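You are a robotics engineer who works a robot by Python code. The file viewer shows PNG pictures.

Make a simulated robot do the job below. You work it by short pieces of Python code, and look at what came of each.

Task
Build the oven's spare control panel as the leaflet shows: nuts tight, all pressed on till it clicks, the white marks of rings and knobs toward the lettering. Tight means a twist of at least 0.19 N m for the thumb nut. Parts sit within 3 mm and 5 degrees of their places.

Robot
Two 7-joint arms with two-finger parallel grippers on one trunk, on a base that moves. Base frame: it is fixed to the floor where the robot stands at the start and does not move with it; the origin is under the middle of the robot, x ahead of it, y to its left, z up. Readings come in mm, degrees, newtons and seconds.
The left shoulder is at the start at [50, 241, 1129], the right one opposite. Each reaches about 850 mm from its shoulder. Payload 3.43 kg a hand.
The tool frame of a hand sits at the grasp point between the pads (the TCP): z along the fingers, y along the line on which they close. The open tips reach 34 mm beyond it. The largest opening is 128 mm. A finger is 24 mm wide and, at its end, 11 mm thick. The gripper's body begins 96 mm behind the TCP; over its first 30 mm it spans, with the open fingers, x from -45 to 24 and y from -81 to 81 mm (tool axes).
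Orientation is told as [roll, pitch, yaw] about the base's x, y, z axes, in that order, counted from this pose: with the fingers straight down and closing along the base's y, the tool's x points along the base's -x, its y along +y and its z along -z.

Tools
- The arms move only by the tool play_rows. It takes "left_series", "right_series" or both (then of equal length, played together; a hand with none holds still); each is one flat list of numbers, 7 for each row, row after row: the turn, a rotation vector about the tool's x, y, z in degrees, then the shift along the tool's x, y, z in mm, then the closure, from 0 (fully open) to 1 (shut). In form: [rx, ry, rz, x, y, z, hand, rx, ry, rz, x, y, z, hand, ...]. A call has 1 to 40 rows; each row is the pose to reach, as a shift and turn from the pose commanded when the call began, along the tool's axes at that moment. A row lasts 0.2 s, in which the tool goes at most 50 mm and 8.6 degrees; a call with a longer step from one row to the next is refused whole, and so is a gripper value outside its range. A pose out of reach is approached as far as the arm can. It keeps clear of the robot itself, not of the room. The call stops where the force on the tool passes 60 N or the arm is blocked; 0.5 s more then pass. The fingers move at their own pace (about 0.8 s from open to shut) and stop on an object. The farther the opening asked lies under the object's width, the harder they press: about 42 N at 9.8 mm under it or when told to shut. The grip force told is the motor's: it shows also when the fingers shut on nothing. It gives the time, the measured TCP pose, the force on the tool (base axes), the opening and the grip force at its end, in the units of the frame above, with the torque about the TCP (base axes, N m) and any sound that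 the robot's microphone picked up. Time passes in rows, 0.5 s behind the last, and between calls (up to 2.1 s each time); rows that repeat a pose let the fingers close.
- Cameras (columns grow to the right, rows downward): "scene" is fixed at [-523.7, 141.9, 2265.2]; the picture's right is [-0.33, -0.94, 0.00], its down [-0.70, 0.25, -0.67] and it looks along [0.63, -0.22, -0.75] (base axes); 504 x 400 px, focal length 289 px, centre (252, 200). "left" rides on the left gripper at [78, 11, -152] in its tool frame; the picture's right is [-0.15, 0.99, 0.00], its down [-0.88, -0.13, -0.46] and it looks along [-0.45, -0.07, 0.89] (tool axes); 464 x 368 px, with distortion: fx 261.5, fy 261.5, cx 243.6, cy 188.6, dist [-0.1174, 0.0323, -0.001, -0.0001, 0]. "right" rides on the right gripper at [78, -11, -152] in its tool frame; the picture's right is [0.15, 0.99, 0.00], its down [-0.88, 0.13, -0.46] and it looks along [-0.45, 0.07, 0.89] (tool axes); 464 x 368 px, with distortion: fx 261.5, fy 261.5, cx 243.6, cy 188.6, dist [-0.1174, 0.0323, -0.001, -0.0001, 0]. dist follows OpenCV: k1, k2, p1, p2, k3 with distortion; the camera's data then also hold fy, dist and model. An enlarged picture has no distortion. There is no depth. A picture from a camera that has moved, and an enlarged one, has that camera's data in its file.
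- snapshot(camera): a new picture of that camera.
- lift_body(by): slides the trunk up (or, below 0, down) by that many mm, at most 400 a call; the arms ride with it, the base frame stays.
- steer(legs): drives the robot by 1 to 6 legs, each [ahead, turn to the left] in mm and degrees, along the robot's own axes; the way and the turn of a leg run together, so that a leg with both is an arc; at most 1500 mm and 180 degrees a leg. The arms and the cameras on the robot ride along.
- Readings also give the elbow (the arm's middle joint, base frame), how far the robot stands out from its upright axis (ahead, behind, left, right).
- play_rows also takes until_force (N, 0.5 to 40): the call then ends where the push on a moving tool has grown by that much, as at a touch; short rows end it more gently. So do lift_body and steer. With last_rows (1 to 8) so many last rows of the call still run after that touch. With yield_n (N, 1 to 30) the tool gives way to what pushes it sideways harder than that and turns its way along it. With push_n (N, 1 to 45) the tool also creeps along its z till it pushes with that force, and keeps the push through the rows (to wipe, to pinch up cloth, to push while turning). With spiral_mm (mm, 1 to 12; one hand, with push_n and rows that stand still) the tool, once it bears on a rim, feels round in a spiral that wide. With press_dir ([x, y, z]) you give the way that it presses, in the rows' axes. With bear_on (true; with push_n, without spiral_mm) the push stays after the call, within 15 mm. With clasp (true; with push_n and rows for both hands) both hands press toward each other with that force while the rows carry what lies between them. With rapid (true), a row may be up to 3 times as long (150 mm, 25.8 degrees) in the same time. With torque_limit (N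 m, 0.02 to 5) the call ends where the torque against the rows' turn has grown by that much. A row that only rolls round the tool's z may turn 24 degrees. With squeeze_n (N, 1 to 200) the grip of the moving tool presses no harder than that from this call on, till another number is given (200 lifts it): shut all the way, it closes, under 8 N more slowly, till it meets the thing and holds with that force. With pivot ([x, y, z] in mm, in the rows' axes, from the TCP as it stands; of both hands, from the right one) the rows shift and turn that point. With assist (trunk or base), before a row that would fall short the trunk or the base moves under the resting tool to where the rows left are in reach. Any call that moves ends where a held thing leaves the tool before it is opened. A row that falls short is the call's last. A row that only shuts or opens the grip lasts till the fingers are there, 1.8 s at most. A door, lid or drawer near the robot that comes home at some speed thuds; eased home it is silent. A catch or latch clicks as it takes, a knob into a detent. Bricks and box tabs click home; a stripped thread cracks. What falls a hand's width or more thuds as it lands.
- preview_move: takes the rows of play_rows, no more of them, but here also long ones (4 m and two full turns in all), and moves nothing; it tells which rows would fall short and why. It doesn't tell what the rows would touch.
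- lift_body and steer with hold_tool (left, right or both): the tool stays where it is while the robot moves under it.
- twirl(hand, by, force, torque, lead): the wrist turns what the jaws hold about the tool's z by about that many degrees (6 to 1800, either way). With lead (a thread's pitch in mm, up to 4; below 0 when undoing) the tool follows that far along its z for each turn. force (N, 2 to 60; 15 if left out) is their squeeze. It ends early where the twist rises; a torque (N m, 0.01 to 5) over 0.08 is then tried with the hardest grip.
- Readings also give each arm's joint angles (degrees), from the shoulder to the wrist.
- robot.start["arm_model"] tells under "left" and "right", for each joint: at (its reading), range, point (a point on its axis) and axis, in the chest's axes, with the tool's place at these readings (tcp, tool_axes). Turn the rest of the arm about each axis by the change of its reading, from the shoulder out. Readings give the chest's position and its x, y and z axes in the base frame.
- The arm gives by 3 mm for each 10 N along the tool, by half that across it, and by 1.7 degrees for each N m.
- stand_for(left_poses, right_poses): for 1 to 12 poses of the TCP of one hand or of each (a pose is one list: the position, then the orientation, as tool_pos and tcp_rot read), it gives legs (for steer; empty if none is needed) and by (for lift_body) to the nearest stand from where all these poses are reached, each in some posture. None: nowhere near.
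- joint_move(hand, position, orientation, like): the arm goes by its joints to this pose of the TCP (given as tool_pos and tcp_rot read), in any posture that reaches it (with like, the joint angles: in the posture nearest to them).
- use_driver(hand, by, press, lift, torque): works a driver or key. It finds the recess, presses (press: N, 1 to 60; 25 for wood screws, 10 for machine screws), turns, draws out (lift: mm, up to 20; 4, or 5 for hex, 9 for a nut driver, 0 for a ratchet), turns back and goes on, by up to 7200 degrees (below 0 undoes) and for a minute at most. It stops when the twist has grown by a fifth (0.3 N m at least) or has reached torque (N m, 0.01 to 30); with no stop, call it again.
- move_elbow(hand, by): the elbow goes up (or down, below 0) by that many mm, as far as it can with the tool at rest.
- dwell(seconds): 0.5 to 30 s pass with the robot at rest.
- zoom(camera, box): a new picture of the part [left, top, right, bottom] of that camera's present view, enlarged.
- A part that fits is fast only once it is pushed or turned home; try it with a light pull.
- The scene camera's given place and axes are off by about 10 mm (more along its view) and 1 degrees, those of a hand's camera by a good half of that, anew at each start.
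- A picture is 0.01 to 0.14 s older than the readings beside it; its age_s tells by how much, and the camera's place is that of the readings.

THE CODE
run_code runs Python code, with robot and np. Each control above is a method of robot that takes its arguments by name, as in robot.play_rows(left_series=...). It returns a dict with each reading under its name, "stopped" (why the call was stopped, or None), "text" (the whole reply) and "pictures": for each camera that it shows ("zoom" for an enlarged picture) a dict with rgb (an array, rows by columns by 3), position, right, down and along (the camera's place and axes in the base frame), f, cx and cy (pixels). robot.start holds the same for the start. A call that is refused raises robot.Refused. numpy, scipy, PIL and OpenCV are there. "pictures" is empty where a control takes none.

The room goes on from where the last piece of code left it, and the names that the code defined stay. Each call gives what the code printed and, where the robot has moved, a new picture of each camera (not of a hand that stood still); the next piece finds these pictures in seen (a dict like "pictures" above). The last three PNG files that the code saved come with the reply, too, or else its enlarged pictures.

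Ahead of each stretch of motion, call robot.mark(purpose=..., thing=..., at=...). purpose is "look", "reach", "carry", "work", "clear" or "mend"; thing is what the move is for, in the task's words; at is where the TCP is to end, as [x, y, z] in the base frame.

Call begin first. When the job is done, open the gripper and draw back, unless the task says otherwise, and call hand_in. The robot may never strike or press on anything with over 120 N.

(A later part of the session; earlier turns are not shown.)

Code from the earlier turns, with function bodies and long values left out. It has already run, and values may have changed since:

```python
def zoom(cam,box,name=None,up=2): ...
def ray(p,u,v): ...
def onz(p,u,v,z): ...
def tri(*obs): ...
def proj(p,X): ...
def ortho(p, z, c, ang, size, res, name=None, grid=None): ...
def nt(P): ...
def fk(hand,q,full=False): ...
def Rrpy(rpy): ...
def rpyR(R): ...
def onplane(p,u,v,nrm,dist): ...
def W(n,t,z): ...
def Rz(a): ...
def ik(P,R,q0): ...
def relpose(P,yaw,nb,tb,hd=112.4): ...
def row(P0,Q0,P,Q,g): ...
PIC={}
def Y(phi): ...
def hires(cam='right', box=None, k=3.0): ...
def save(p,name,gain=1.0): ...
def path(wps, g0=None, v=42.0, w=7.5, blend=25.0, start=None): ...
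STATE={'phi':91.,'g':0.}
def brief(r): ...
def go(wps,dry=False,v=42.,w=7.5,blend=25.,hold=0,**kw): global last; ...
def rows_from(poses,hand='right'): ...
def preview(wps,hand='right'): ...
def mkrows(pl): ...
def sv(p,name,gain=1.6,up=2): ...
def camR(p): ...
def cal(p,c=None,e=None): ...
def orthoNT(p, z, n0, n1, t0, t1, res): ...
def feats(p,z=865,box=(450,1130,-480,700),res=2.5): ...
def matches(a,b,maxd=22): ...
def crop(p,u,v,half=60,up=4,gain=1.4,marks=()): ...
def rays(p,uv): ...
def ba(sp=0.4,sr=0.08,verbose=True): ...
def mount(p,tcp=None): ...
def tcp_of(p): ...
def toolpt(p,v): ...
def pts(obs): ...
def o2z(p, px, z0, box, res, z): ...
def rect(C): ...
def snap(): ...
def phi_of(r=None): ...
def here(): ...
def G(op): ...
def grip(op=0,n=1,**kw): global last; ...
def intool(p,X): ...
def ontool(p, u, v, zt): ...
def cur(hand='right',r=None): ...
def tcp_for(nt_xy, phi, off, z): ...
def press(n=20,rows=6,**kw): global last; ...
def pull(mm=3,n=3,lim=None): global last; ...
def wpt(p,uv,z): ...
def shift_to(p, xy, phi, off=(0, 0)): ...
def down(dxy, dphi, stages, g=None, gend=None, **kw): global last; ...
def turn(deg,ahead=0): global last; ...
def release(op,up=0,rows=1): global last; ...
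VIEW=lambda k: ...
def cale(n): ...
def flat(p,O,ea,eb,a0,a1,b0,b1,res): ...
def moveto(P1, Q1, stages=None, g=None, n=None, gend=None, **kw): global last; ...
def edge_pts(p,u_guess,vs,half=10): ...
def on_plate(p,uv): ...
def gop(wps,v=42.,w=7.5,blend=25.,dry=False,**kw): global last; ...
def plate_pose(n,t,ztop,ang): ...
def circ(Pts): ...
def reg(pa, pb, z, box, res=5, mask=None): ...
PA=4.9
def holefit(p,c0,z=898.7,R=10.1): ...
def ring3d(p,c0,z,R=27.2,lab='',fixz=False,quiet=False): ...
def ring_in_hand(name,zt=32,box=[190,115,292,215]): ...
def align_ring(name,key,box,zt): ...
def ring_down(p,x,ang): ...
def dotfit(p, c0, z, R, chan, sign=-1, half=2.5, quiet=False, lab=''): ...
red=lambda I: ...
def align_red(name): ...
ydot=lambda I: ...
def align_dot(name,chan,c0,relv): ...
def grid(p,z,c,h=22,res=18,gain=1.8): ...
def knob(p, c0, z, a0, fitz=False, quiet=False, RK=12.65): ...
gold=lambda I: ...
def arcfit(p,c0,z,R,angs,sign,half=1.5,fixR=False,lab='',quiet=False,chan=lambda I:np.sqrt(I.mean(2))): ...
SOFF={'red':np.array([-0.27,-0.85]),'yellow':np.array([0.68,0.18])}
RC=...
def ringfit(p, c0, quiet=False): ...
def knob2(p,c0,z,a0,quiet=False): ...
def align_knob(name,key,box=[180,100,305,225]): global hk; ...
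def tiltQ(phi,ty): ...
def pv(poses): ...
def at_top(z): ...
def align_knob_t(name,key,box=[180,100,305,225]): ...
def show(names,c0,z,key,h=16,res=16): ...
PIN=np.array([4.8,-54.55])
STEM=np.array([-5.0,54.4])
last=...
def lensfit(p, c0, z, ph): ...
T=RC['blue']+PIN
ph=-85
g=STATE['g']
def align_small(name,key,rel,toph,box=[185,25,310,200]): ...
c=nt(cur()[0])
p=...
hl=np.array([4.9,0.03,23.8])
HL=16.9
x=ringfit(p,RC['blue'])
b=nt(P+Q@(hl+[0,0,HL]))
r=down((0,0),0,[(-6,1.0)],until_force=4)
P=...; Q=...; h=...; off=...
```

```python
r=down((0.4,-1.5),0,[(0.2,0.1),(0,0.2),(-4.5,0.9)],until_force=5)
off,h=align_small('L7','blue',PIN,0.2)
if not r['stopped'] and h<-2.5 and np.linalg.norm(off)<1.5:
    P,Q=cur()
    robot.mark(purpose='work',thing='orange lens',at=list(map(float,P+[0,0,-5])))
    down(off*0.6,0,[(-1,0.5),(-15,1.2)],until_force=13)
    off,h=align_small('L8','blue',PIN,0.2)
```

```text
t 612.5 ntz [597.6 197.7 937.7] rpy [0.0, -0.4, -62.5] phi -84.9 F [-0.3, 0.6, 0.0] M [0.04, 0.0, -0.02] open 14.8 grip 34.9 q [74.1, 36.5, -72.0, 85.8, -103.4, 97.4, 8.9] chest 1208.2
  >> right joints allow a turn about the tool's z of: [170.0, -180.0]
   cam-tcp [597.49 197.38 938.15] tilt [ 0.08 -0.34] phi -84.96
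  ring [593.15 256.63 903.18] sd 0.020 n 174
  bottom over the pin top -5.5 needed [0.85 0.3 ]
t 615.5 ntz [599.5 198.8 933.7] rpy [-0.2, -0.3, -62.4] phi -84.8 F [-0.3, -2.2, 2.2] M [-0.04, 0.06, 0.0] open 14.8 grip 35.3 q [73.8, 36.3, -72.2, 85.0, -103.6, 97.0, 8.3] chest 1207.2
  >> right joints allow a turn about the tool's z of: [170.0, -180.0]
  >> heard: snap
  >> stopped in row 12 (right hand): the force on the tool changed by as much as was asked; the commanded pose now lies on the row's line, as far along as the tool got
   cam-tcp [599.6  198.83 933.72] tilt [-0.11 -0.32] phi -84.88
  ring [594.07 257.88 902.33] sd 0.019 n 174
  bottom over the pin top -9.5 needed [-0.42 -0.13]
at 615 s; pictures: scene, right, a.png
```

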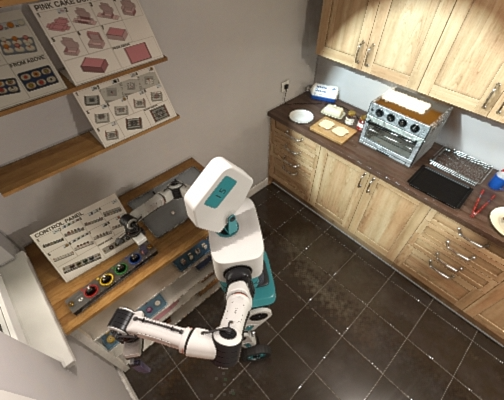

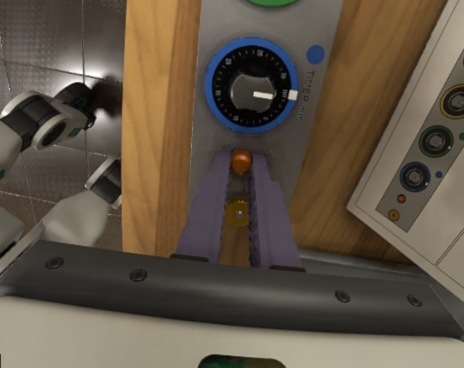

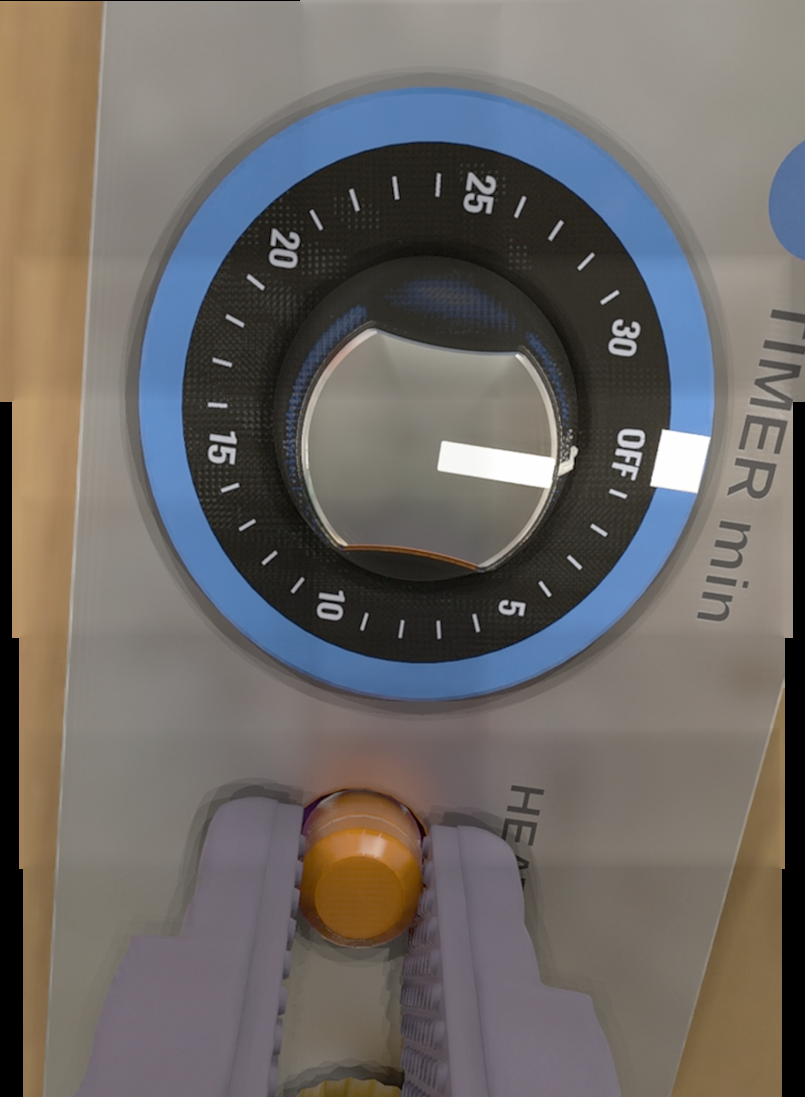

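```python
P,Q=cur(); c=nt(P)
robot.mark(purpose='clear',thing='orange lens',at=list(map(float,P+[0,0,1])))
release(28,up=1.0)
robot.mark(purpose='reach',thing='white cap',at=list(map(float,W(756,-69.2,907))))
c=nt(cur()[0])
r=go([(W(c[0],c[1],975),-85,G(28)),(W(756,-69.2,965),-85,G(28)),(W(756,-69.2,928),-85,G(28))],blend=20)
if r is not None:
    here(); p=PIC['W1']=hires('right',[190,115,292,215],6); save(p,'a',1.3)
    save(np.hstack([grid(p,881,(756,-69.2),gain=1.3),grid(p,863.6,(756,-69.2),gain=1.3)]),'b')
```

```text
t 616.3 ntz [599.5 198.8 933.8] rpy [-0.1, -0.3, -62.4] phi -84.8 F [-0.2, 0.1, -0.5] M [-0.01, 0.01, -0.04] open 27.6 grip 0.0 q [73.8, 36.4, -72.2, 85.2, -103.6, 97.0, 8.5] chest 1207.3
  >> right joints allow a turn about the tool's z of: [170.0, -180.0]
t 619.2 ntz [755.6 -68.5 930. ] rpy [0.2, 0.2, -62.4] phi -84.8 F [-0.6, -0.5, 0.0] M [-0.02, 0.01, 0.0] open 27.6 grip 0.0 q [61.2, 86.2, -67.4, 102.7, -93.3, 84.2, -21.3] chest 1207.3
  >> right joints allow a turn about the tool's z of: [190.0, -150.0]
   cam-tcp [755.92 -68.17 929.97] tilt [0.23 0.22] phi -84.86
at 619 s; pictures: scene, right, a.png, b.png
```

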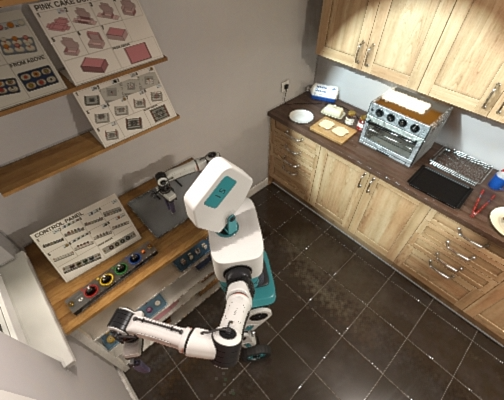

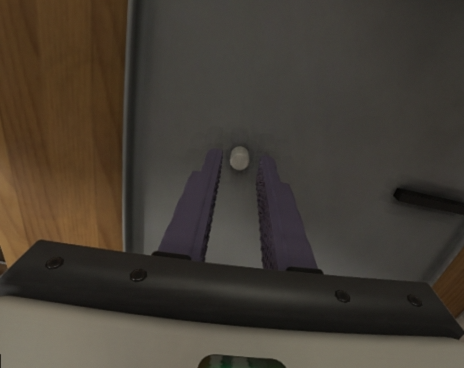

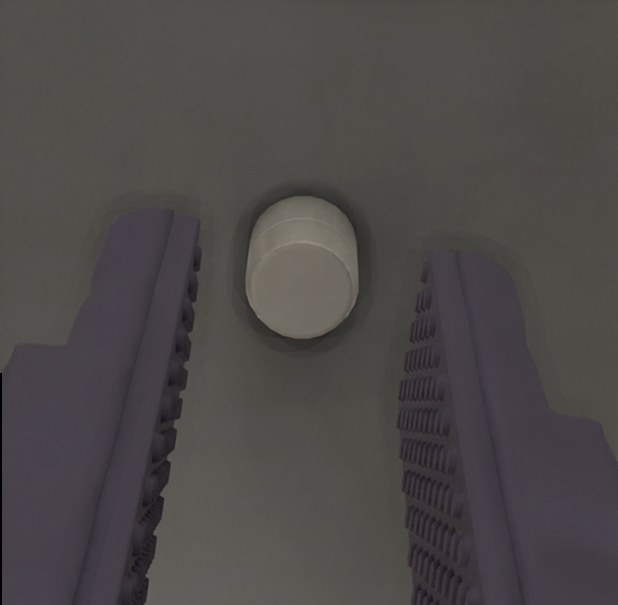

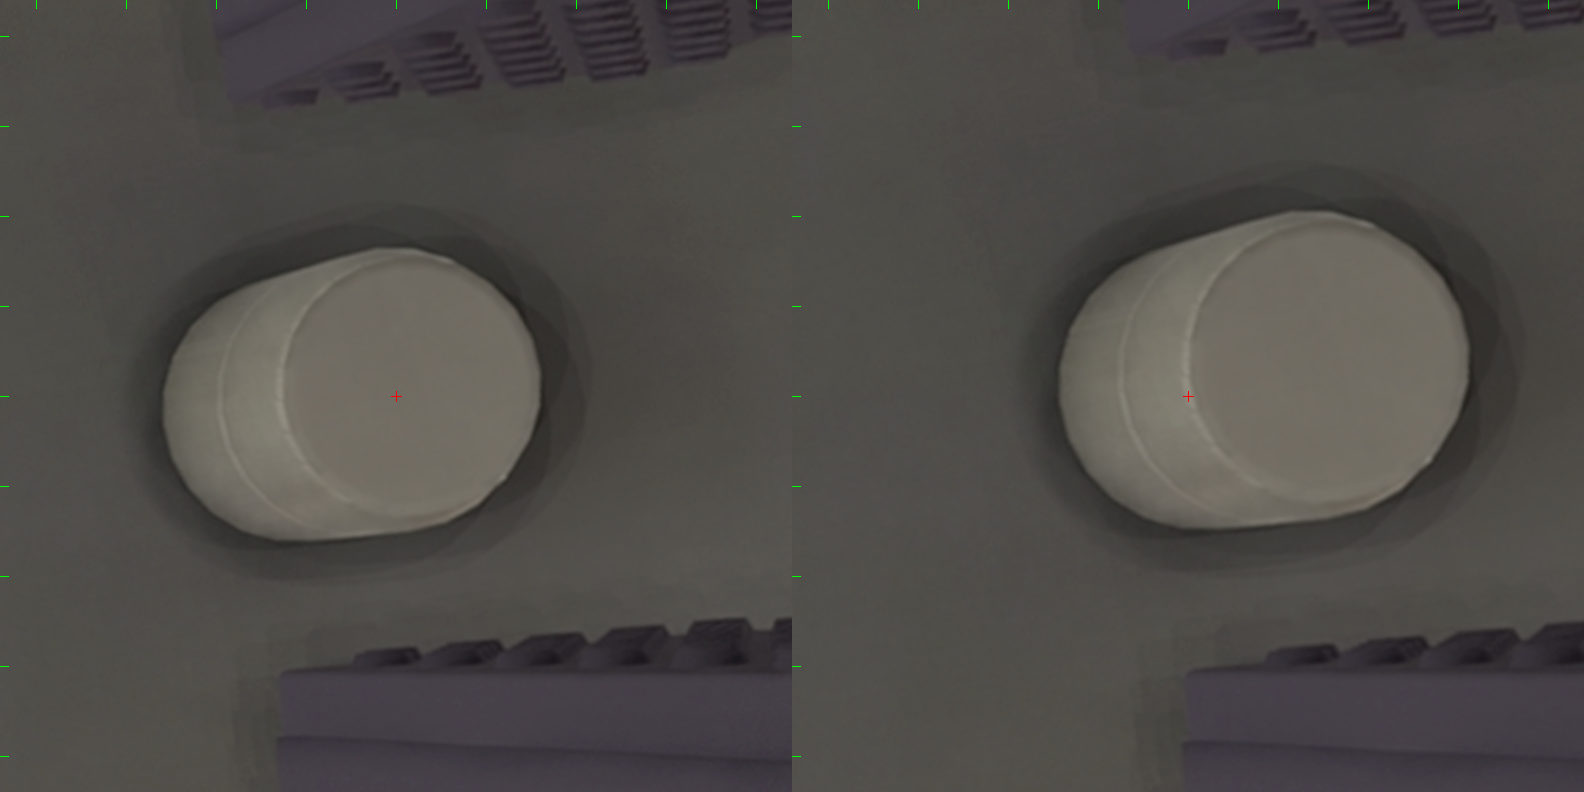

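```python
def capfit(p,c0,zb,ph):
    cb,R=arcfit(p,c0,zb,8.0,ph+180+np.arange(-60,61,4),-1,half=1.5,fixR=True,quiet=True)
    ct,R2=arcfit(p,c0,zb+16.0,8.0,ph+np.arange(-60,61,4),-1,half=1.5,fixR=True,quiet=True)
    with np.printoptions(precision=2): print('  cap foot',cb,intool(p,W(*cb,zb)),' shoulder',ct,intool(p,W(*ct,zb+16)))
    return cb,ct
cb,ct=capfit(p,(756.6,-70),863.6,-85)
d,dp=shift_to(p,cb,-85,(0,0,66)); print(d,dp)
down(d*0.7,0,[(-13,5),(-22.3,2.4)],g=G(26),until_force=4)
p=PIC['W2']=hires('right',[190,115,292,215],6); save(p,'a',1.3); cb,ct=capfit(p,cb,863.6,-85)
```

```text
cap foot [756.58 -70.08] [-2.55 -0.16 66.33]  shoulder [756.56 -69.72] [-2.12 -0.06 50.33]
[ 0.1 -2.5] -0.07839340631417713
t 621.0 ntz [756.  -69.3 905.4] rpy [0.3, 0.0, -62.4] phi -84.8 F [0.0, 0.8, -0.2] M [-0.03, 0.02, 0.0] open 25.9 grip 0.1 q [58.8, 85.7, -68.9, 102.0, -94.4, 80.5, -21.3] chest 1207.3
  >> right joints allow a turn about the tool's z of: [190.0, -150.0]
   cam-tcp [755.63 -69.48 905.41] tilt [0.27 0.09] phi -84.84
  cap foot [755.46 -70.21] [-0.72 -0.01 41.81]  shoulder [755.53 -69.78] [-0.25  0.17 25.81]
at 621 s; pictures: scene, right, a.png
```

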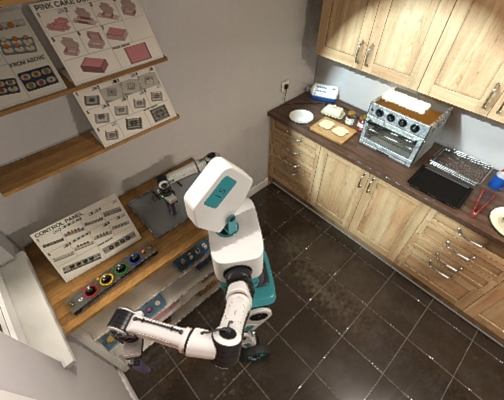

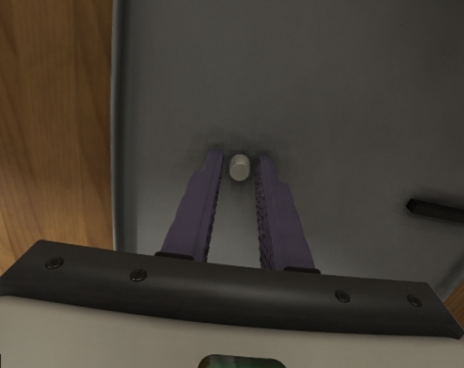

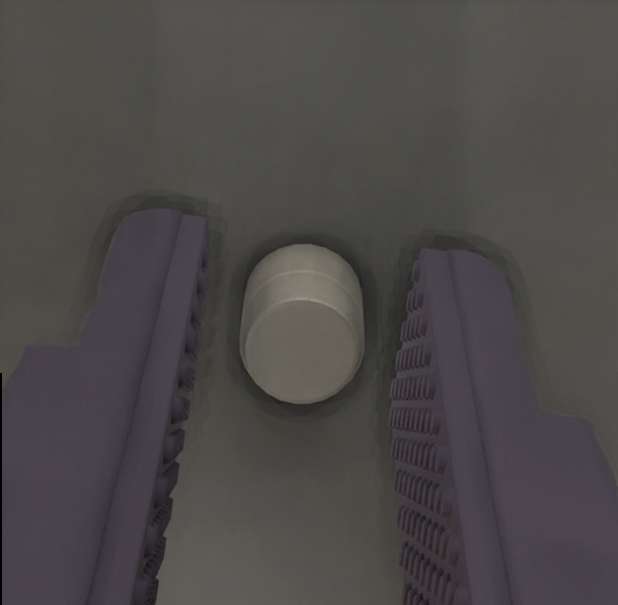

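```python
grip(7,n=1)
p=PIC['W3']=hires('right',[190,115,292,215],6); cb,ct=capfit(p,cb,863.6,-85)
hb=intool(p,W(*cb,863.6)); print(hb,last['right_opening'])
if 13.5<last['right_opening']<16.5 and abs(hb[1])<0.6 and abs(hb[0])<2.5:
    T=RC['red']+STEM; g=STATE['g']; ph=-85
    robot.mark(purpose='carry',thing='white cap',at=list(map(float,tcp_for(T,ph,hb,936))))
    c=nt(cur()[0])
    r=go([(W(c[0],c[1],950),-85,g),(W(630,-45,985),-108,g)],blend=20)
    if r is not None:
        turn(33,ahead=100)
        r=go([(tcp_for(T,ph,hb,985),ph,g),(tcp_for(T,ph,hb,954),ph,g)],blend=18)
        if r is not None:
            here(); p=PIC['W4']=hires('right',[180,20,330,235],5); save(p,'a',1.5)
```

```text
t 621.9 ntz [755.9 -69.3 905.3] rpy [0.2, 0.0, -62.4] phi -84.8 F [0.0, -0.9, 0.0] M [0.0, 0.02, 0.01] open 14.6 grip 30.9 q [58.8, 85.7, -68.9, 102.0, -94.4, 80.5, -21.3] chest 1207.3
  >> right_mean force: [-0.01, 0.11, -0.04]
  >> right joints allow a turn about the tool's z of: [190.0, -150.0]
  cap foot [755.49 -70.43] [-0.93  0.08 41.71]  shoulder [755.23 -70.13] [-0.56 -0.09 25.72]
[-0.9  0.1 41.7] 14.6
t 623.6 ntz [632.1 -50.1 983.5] rpy [-0.2, 0.3, -85.6] phi -108.0 F [0.3, -0.5, -0.6] M [-0.01, -0.03, 0.01] open 14.6 grip 31.4 q [64.2, 86.1, -60.8, 126.9, -89.2, 93.5, 26.0] chest 1207.3
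  >> right joints allow a turn about the tool's z of: [140.0, -190.0]
t 625.7 ntz [534.5 297.2 984.9] rpy [-0.4, 0.1, -52.5] phi -74.9 F [0.0, 0.2, 0.6] M [0.04, 0.0, -0.01] open 14.6 grip 31.5 q [64.2, 86.2, -60.7, 126.9, -89.1, 93.5, 25.8] chest 1207.2
   heading 90.6 base [ 168.8  -36.6 1207.2] shoulder [ 409.3   16.  1207.1]
t 628.2 ntz [567.9 561.  952.4] rpy [0.1, 0.1, -62.3] phi -84.7 F [0.0, -0.8, -0.5] M [0.02, 0.0, 0.01] open 14.6 grip 30.8 q [76.9, 40.3, -64.4, 51.7, -108.7, 96.7, 3.4] chest 1207.8
  >> right joints allow a turn about the tool's z of: [170.0, -170.0]
   cam-tcp [567.23 561.03 952.56] tilt [0.18 0.1 ] phi -84.77
at 628 s; pictures: scene, right, left, a.png
```

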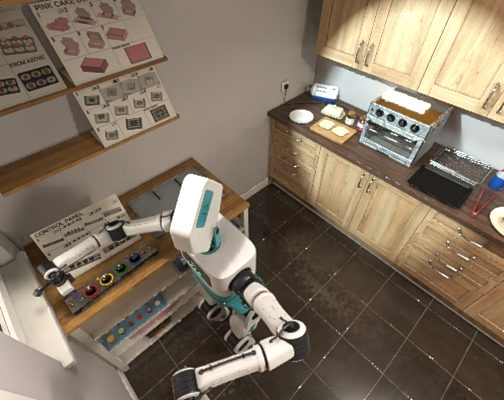

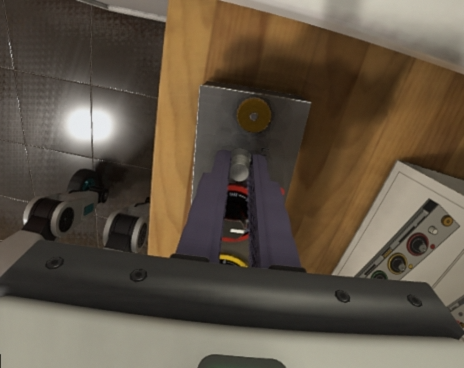

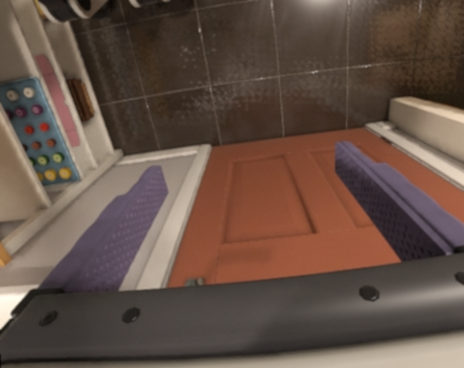

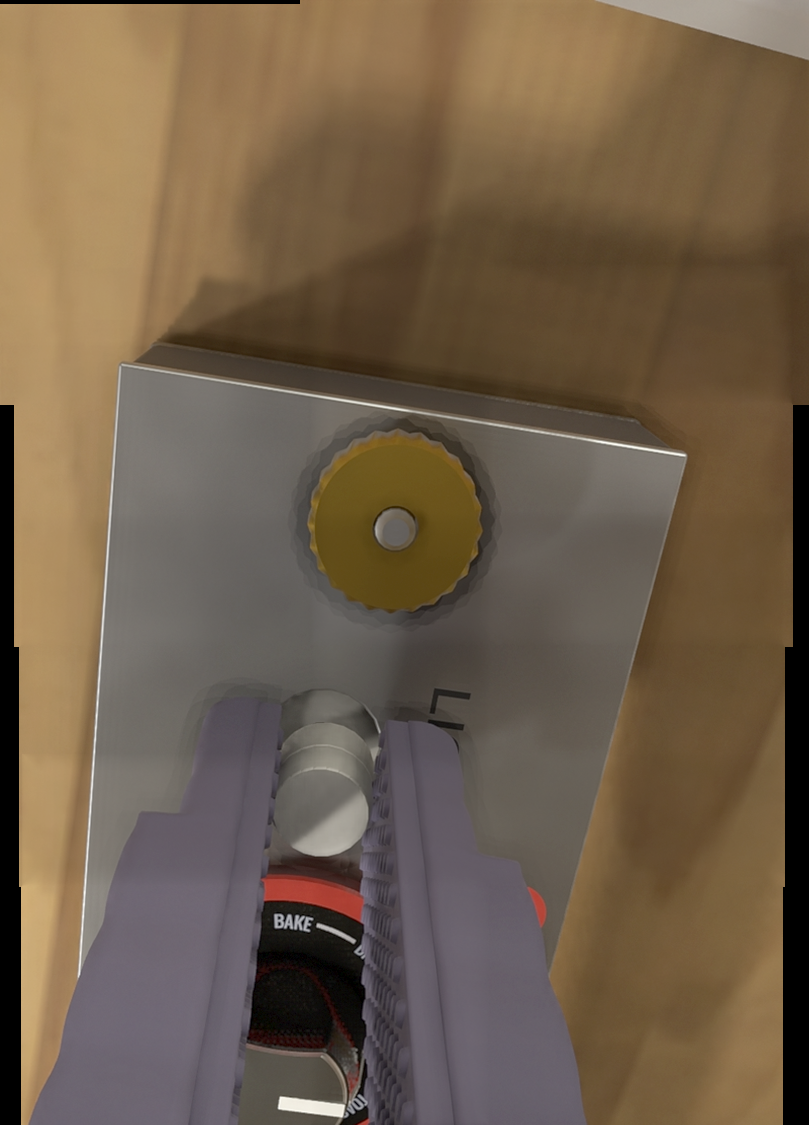

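```python
blue=lambda I:I[...,2]
def studfit(p,c0=(568.8,601),z=910):
    return dotfit(p,c0,z,3.3,lambda I:I[...,2],half=2.2,quiet=True)
for n in ['re4','re5','k4w']:
    q=PIC[n]; cam=nt(cal(q)['position'])
    s,R=studfit(q); h,Rh=dotfit(q,(567.5,559),898.5,10,lambda I:I.mean(2),sign=-1,half=1.8,quiet=True)
    st,Rs=dotfit(q,h+[-0.4,-0.6],902.4,3.0,lambda I:I.mean(2),sign=1,half=1.0,quiet=True)
    with np.printoptions(precision=2): print(n,'cam',cam,'stud',s,'R %.2f'%R,'hole',h,'R %.2f'%Rh,'stem',st,'R %.2f'%Rs,'stem-stud',st-s,'stem-hole',st-h)
s,R=studfit(p); print('now',s,R,nt(cal(p)['position']))
h,Rh=arcfit(p,s+[-1,-42],898.5,10,95+np.arange(-55,56,3),-1,half=1.5,fixR=True); 
P,Q=tcp_of(p); b=nt(P+Q@hb); print('foot',b)
save(np.hstack([grid(PIC['re5'],902.4,(567,558.5),gain=1.5),grid(p,898.5,(567,558.5),gain=1.5)]),'b')
```

```text
re4 cam [ 546.41  583.55 1111.14] stud [568.62 600.61] R 2.67 hole [567.05 560.  ] R 10.21 stem [566.31 559.65] R 3.42 stem-stud [ -2.31 -40.96] stem-hole [-0.74 -0.35]
re5 cam [ 544.75  578.73 1094.63] stud [567.99 599.71] R 2.70 hole [566.56 558.86] R 9.97 stem [566.12 558.43] R 2.94 stem-stud [ -1.87 -41.28] stem-hole [-0.43 -0.43]
k4w cam [ 491.98  487.39 1123.05] stud [569.51 600.65] R 1.99 hole [566.69 557.83] R 10.00 stem [566.19 557.38] R 2.98 stem-stud [ -3.33 -43.27] stem-hole [-0.5  -0.45]
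now [568.4 599.8] 3.0585257606220835 [ 550.4  640.6 1107.1]
 centre [567.13 559.21] R 10.00 sd 0.077 n 28
foot [566.9 560.2 911. ]
at 628 s; pictures: b.png
```

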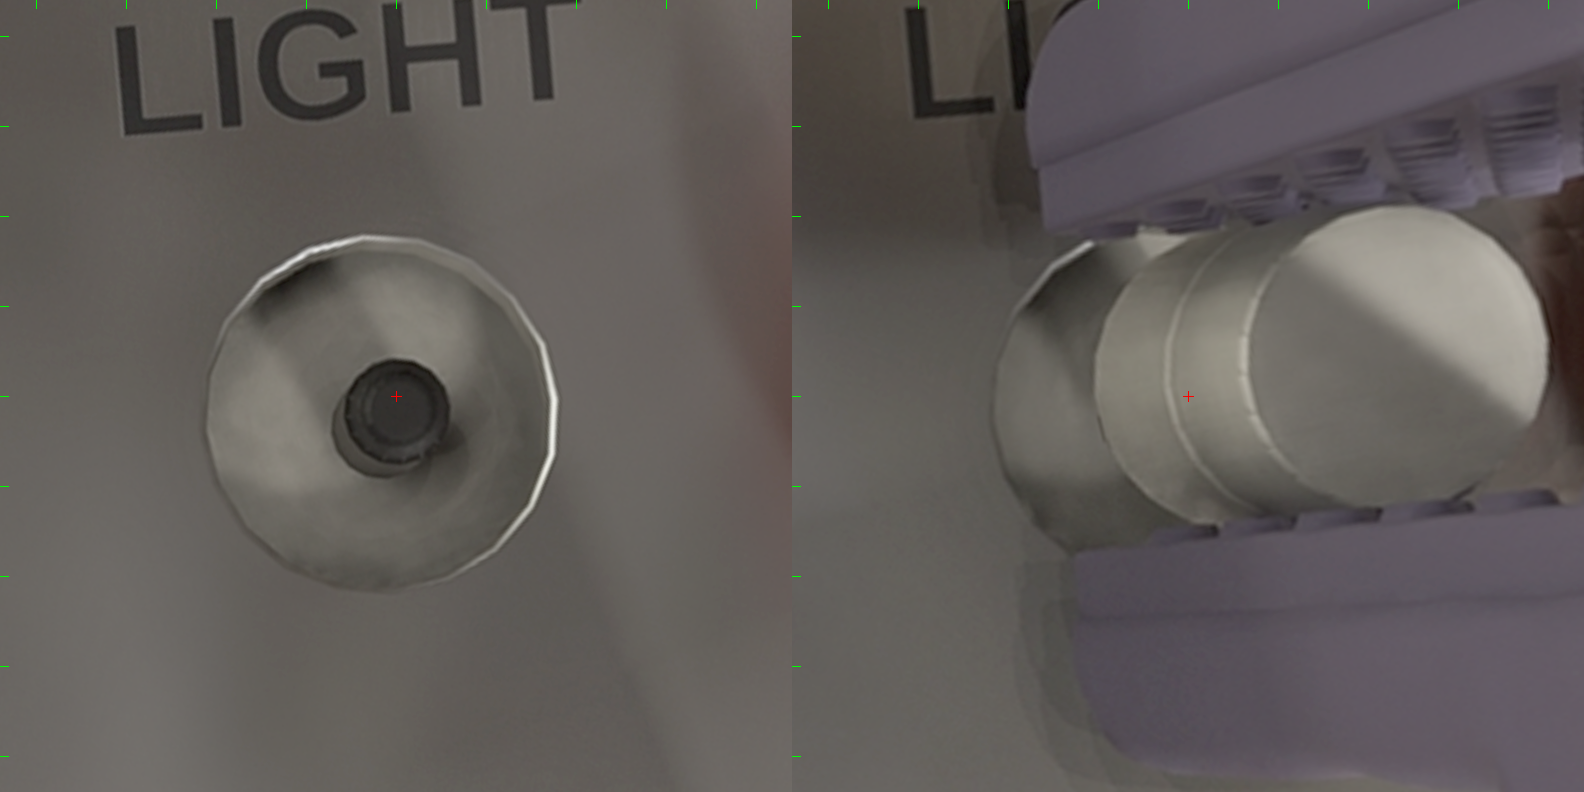

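```python
def align_cap(name):
    p=PIC[name]=hires('right',[190,70,300,200],6); save(p,'a',1.5); P,Q=tcp_of(p); b=nt(P+Q@hb)
    s,R=studfit(p); st=s+[-1.9,-41.25]
    try:
        h,Rh=arcfit(p,s+[-1.4,-40.8],898.5,10,95+np.arange(-55,56,3),-1,half=1.2,fixR=True,quiet=True); st2=h-0.45
    except Exception: st2=st
    with np.printoptions(precision=2): print('  foot',b,'stem by stud',st,'by hole',st2,'over the tip %.1f'%(b[2]-903.4))
    if np.linalg.norm(st2-st)<0.9: st=(st+st2)/2
    return st-b[:2],b[2]-903.4
down((-0.2,-0.9),0,[(-2.4,1.2),(-5.8,1.2)],until_force=3)
off,h=align_cap('W5'); print(off)
```

```text
t 629.7 ntz [566.1 557.1 948.1] rpy [0.2, 0.1, -62.5] phi -84.9 F [0.6, 0.8, 0.2] M [-0.03, -0.04, -0.02] open 14.6 grip 30.9 q [76.1, 40.8, -64.4, 52.8, -108.5, 96.3, 4.0] chest 1207.8
  >> right joints allow a turn about the tool's z of: [170.0, -170.0]
   cam-tcp [566.06 557.49 947.51] tilt [0.2  0.09] phi -84.89
  foot [566.31 557.02 905.21] stem by stud [566.15 558.03] by hole [566.68 558.08] over the tip 1.8
[0.1 1. ]
at 630 s; pictures: scene, right, a.png
```

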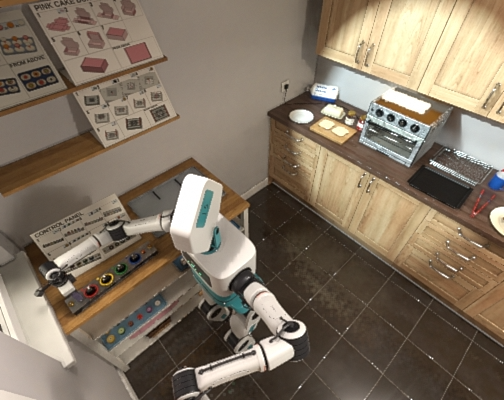

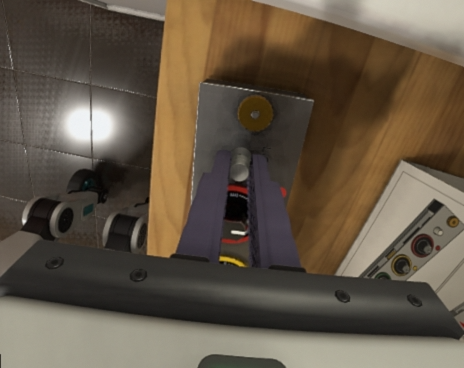

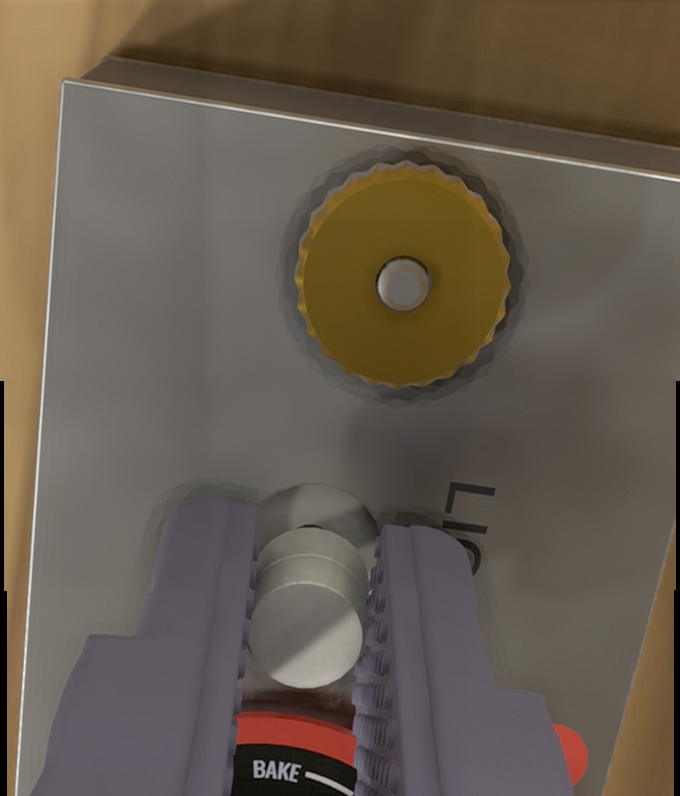

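```python
r=down((0.1,0.5),0,[(-1,0.5),(-6.2,1.0)],until_force=4)
off,h=align_cap('W6'); print(off)
if not r['stopped'] and h<-2.5 and np.linalg.norm(off)<1.5:
    P,Q=cur()
    robot.mark(purpose='work',thing='white cap',at=list(map(float,P+[0,0,-5])))
    down(off*0.6,0,[(-1,0.5),(-15,1.2)],until_force=13)
    off,h=align_cap('W7'); print(off)
```

```text
t 631.6 ntz [566.9 559.5 941.4] rpy [0.2, 0.1, -62.5] phi -84.9 F [0.6, -0.4, 0.0] M [-0.01, 0.01, 0.03] open 14.6 grip 31.2 q [75.6, 40.5, -64.5, 52.2, -108.6, 95.5, 3.7] chest 1207.8
  >> right joints allow a turn about the tool's z of: [170.0, -170.0]
   cam-tcp [566.72 560.03 941.55] tilt [0.2  0.14] phi -84.89
  foot [566.85 559.79 899.99] stem by stud [566.78 559.41] by hole [566.27 558.82] over the tip -3.4
[-0.3 -0.7]
t 634.8 ntz [567.2 559.5 935.8] rpy [0.1, 0.3, -62.3] phi -84.7 F [0.5, 1.0, 1.8] M [-0.01, 0.0, 0.0] open 14.6 grip 31.2 q [75.0, 40.6, -64.6, 52.4, -108.6, 94.8, 3.9] chest 1207.6
  >> right joints allow a turn about the tool's z of: [170.0, -170.0]
  >> heard: snap
  >> stopped in row 14 (right hand): the force on the tool changed by as much as was asked; the commanded pose now lies on the row's line, as far along as the tool got
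   cam-tcp [566.69 559.3  936.06] tilt [0.14 0.27] phi -84.78
  foot [566.47 558.39 894.61] stem by stud [567.25 558.22] by hole [566.77 557.31] over the tip -8.8
[ 0.8 -0.2]
at 635 s; pictures: scene, right, a.png
```

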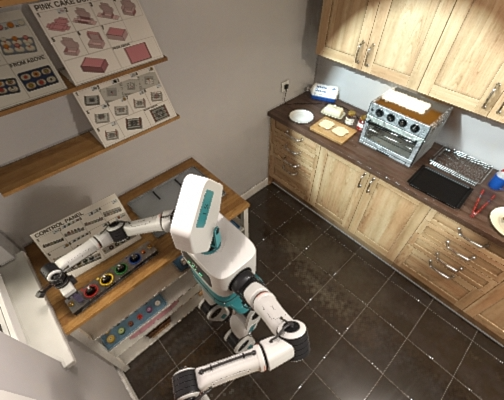

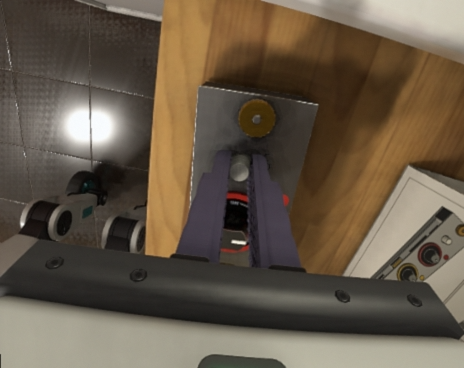

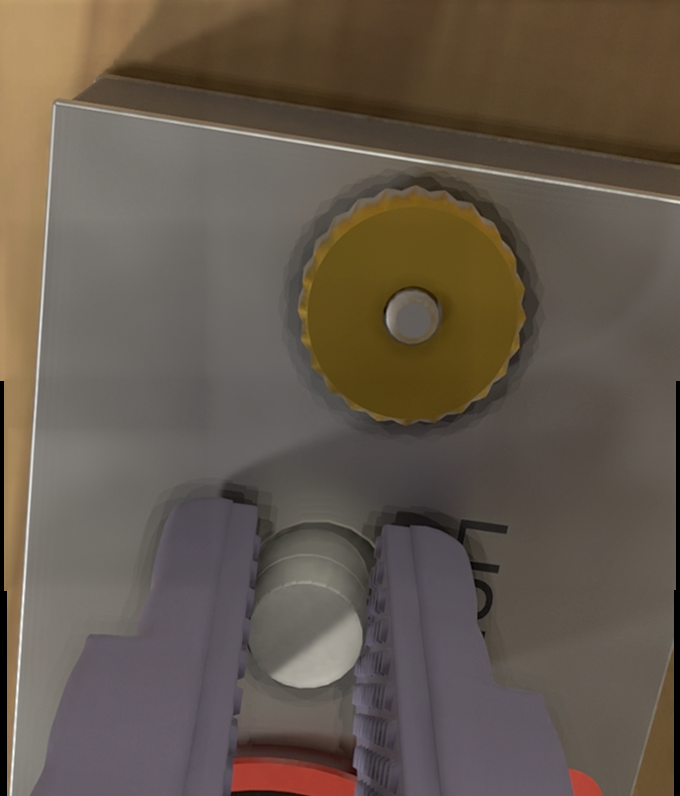

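```python
P,Q=cur(); c=nt(P)
robot.mark(purpose='clear',thing='white cap',at=list(map(float,W(575,385,1075))))
release(30,up=1.0)
c=nt(cur()[0])
r=go([(W(c[0],c[1],990),-85,G(30)),(W(575,385,1075),-3,G(128))],blend=20)
if r is not None:
    here(); p=PIC['F1']=hires('right',[0,40,464,230],5); 
    A,_=orthoNT(cal(p),905,500,670,120,640,3.4); save(A,'a',1.5)
    q=hires('scene',[30,140,230,330],5); save(q,'b',1.2)
```

```text
t 635.7 ntz [567.2 557.9 936.1] rpy [-0.1, 0.2, -62.6] phi -85.0 F [0.2, -0.2, -0.2] M [0.01, 0.03, 0.01] open 29.3 grip 0.0 q [74.9, 40.8, -64.5, 52.7, -108.5, 94.9, 4.1] chest 1207.7
  >> right joints allow a turn about the tool's z of: [170.0, -170.0]
t 639.2 ntz [ 576.1  385.3 1073.6] rpy [0.1, 0.2, 19.2] phi -3.2 F [-1.0, 0.4, -0.1] M [0.0, 0.04, 0.02] open 125.4 grip 0.1 q [82.8, 72.1, -62.1, 101.2, -87.9, 110.9, -57.3] chest 1206.1
  >> right joints allow a turn about the tool's z of: [230.0, -110.0]
   cam-tcp [ 576.06  384.99 1074.14] tilt [0.13 0.19] phi -3.18
at 639 s; pictures: scene, right, a.png, b.png
```

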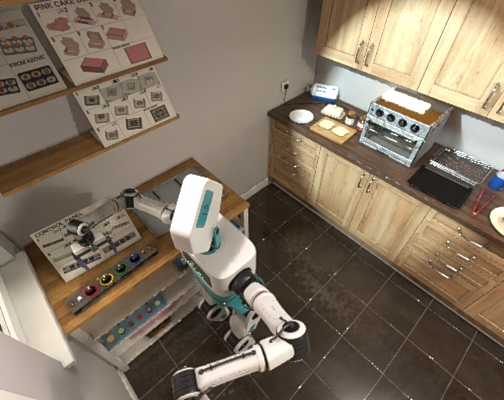

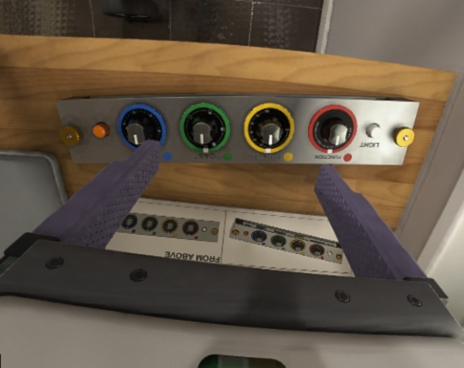

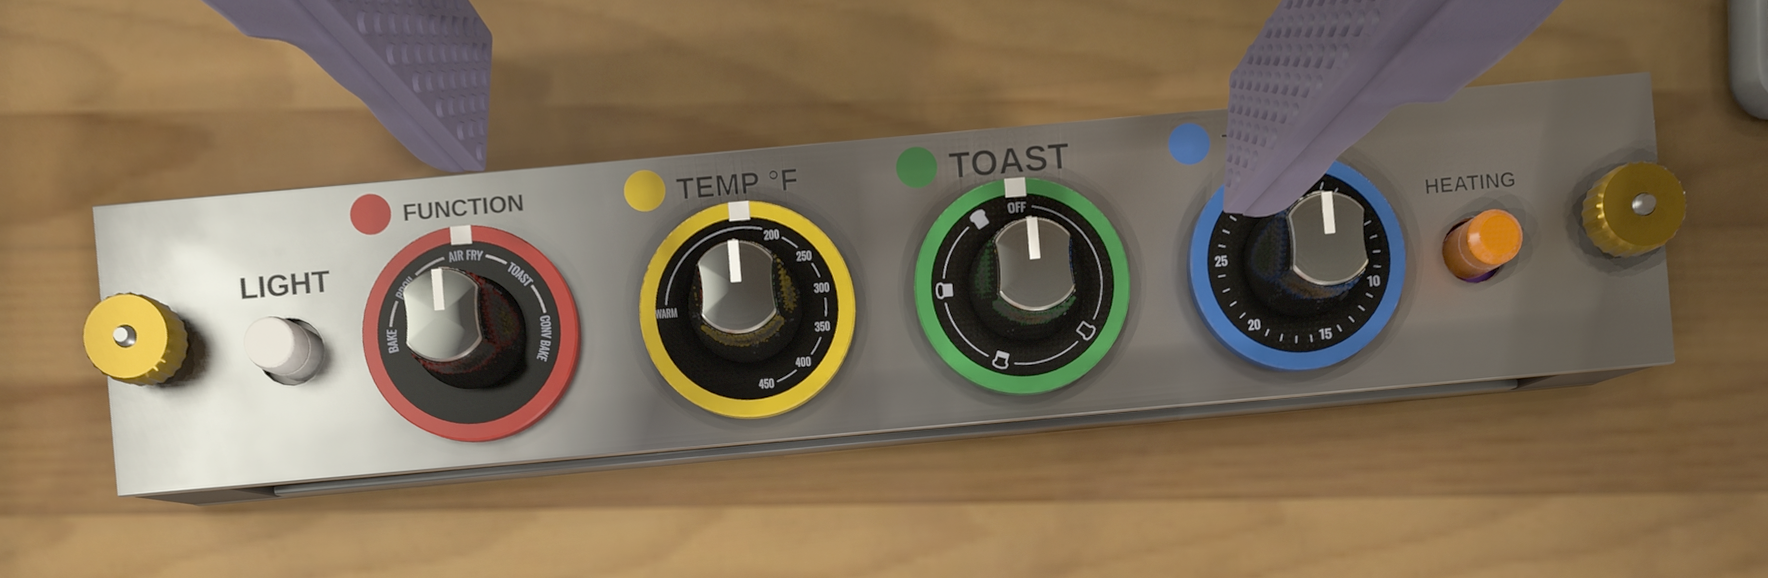

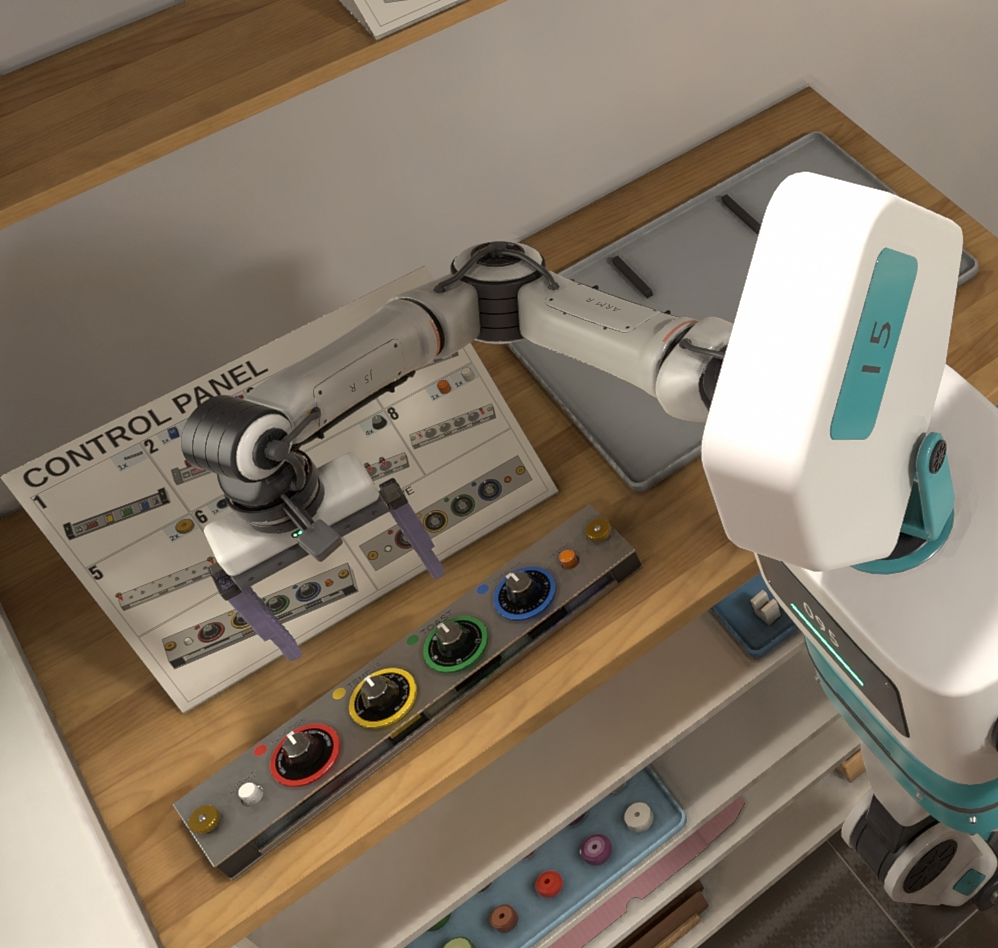

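```python
p=PIC['F1']=hires('right',[40,80,440,275],6)
for key in ['red','yellow','green','blue']:
    x=ringfit(p,RC[key],quiet=True)
    c,a=knob(p,x[:2]+SOFF[key],x[2]+20.7,PA,quiet=True)
    try: _,m=ring3d(p,x[:2],x[2],R=27.0,quiet=True)
    except Exception: m=float('nan')
    with np.printoptions(precision=1): print(key,'ring',x,'ring mark %.1f'%m,'knob-ring',c-x[:2],'knob mark %.1f'%a)
save(p['rgb'][::-1,::-1].copy(),'a',1.4)
```

```text
red ring [572.5 502.5 903.9] ring mark 4.5 knob-ring [-0.5  0.3] knob mark 4.6
yellow ring [579.7 420.5 903.3] ring mark 4.5 knob-ring [0.2 0.3] knob mark 4.3
green ring [586.7 339.1 903.5] ring mark 4.5 knob-ring [-0.5 -1. ] knob mark 5.1
blue ring [593.8 257.3 903.2] ring mark 23.7 knob-ring [-0.4 -1. ] knob mark 5.3
at 639 s; pictures: none, as the robot has not moved
```

```python
x,m=ring3d(PIC['L8'],RC['blue'],903,R=27.0,lab='blue')
print(knob(PIC['L8'],x[:2],x[2]+20.7,PA))
```

```text
blue ring centre [594.07 257.87 902.4 ] tilt [0.4  0.08] sd 0.020 116 mark 5.3 (width 12.0)
  knob centre [593.25 257.4 ] mark 4.9 width 2.88 in tool [58.98 -1.27 10.3 ]
(array([593.2, 257.4]), np.float64(4.921947980055415))
at 639 s; pictures: none, as the robot has not moved
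```

Request:
hand_in()

```text
Handed in.
```

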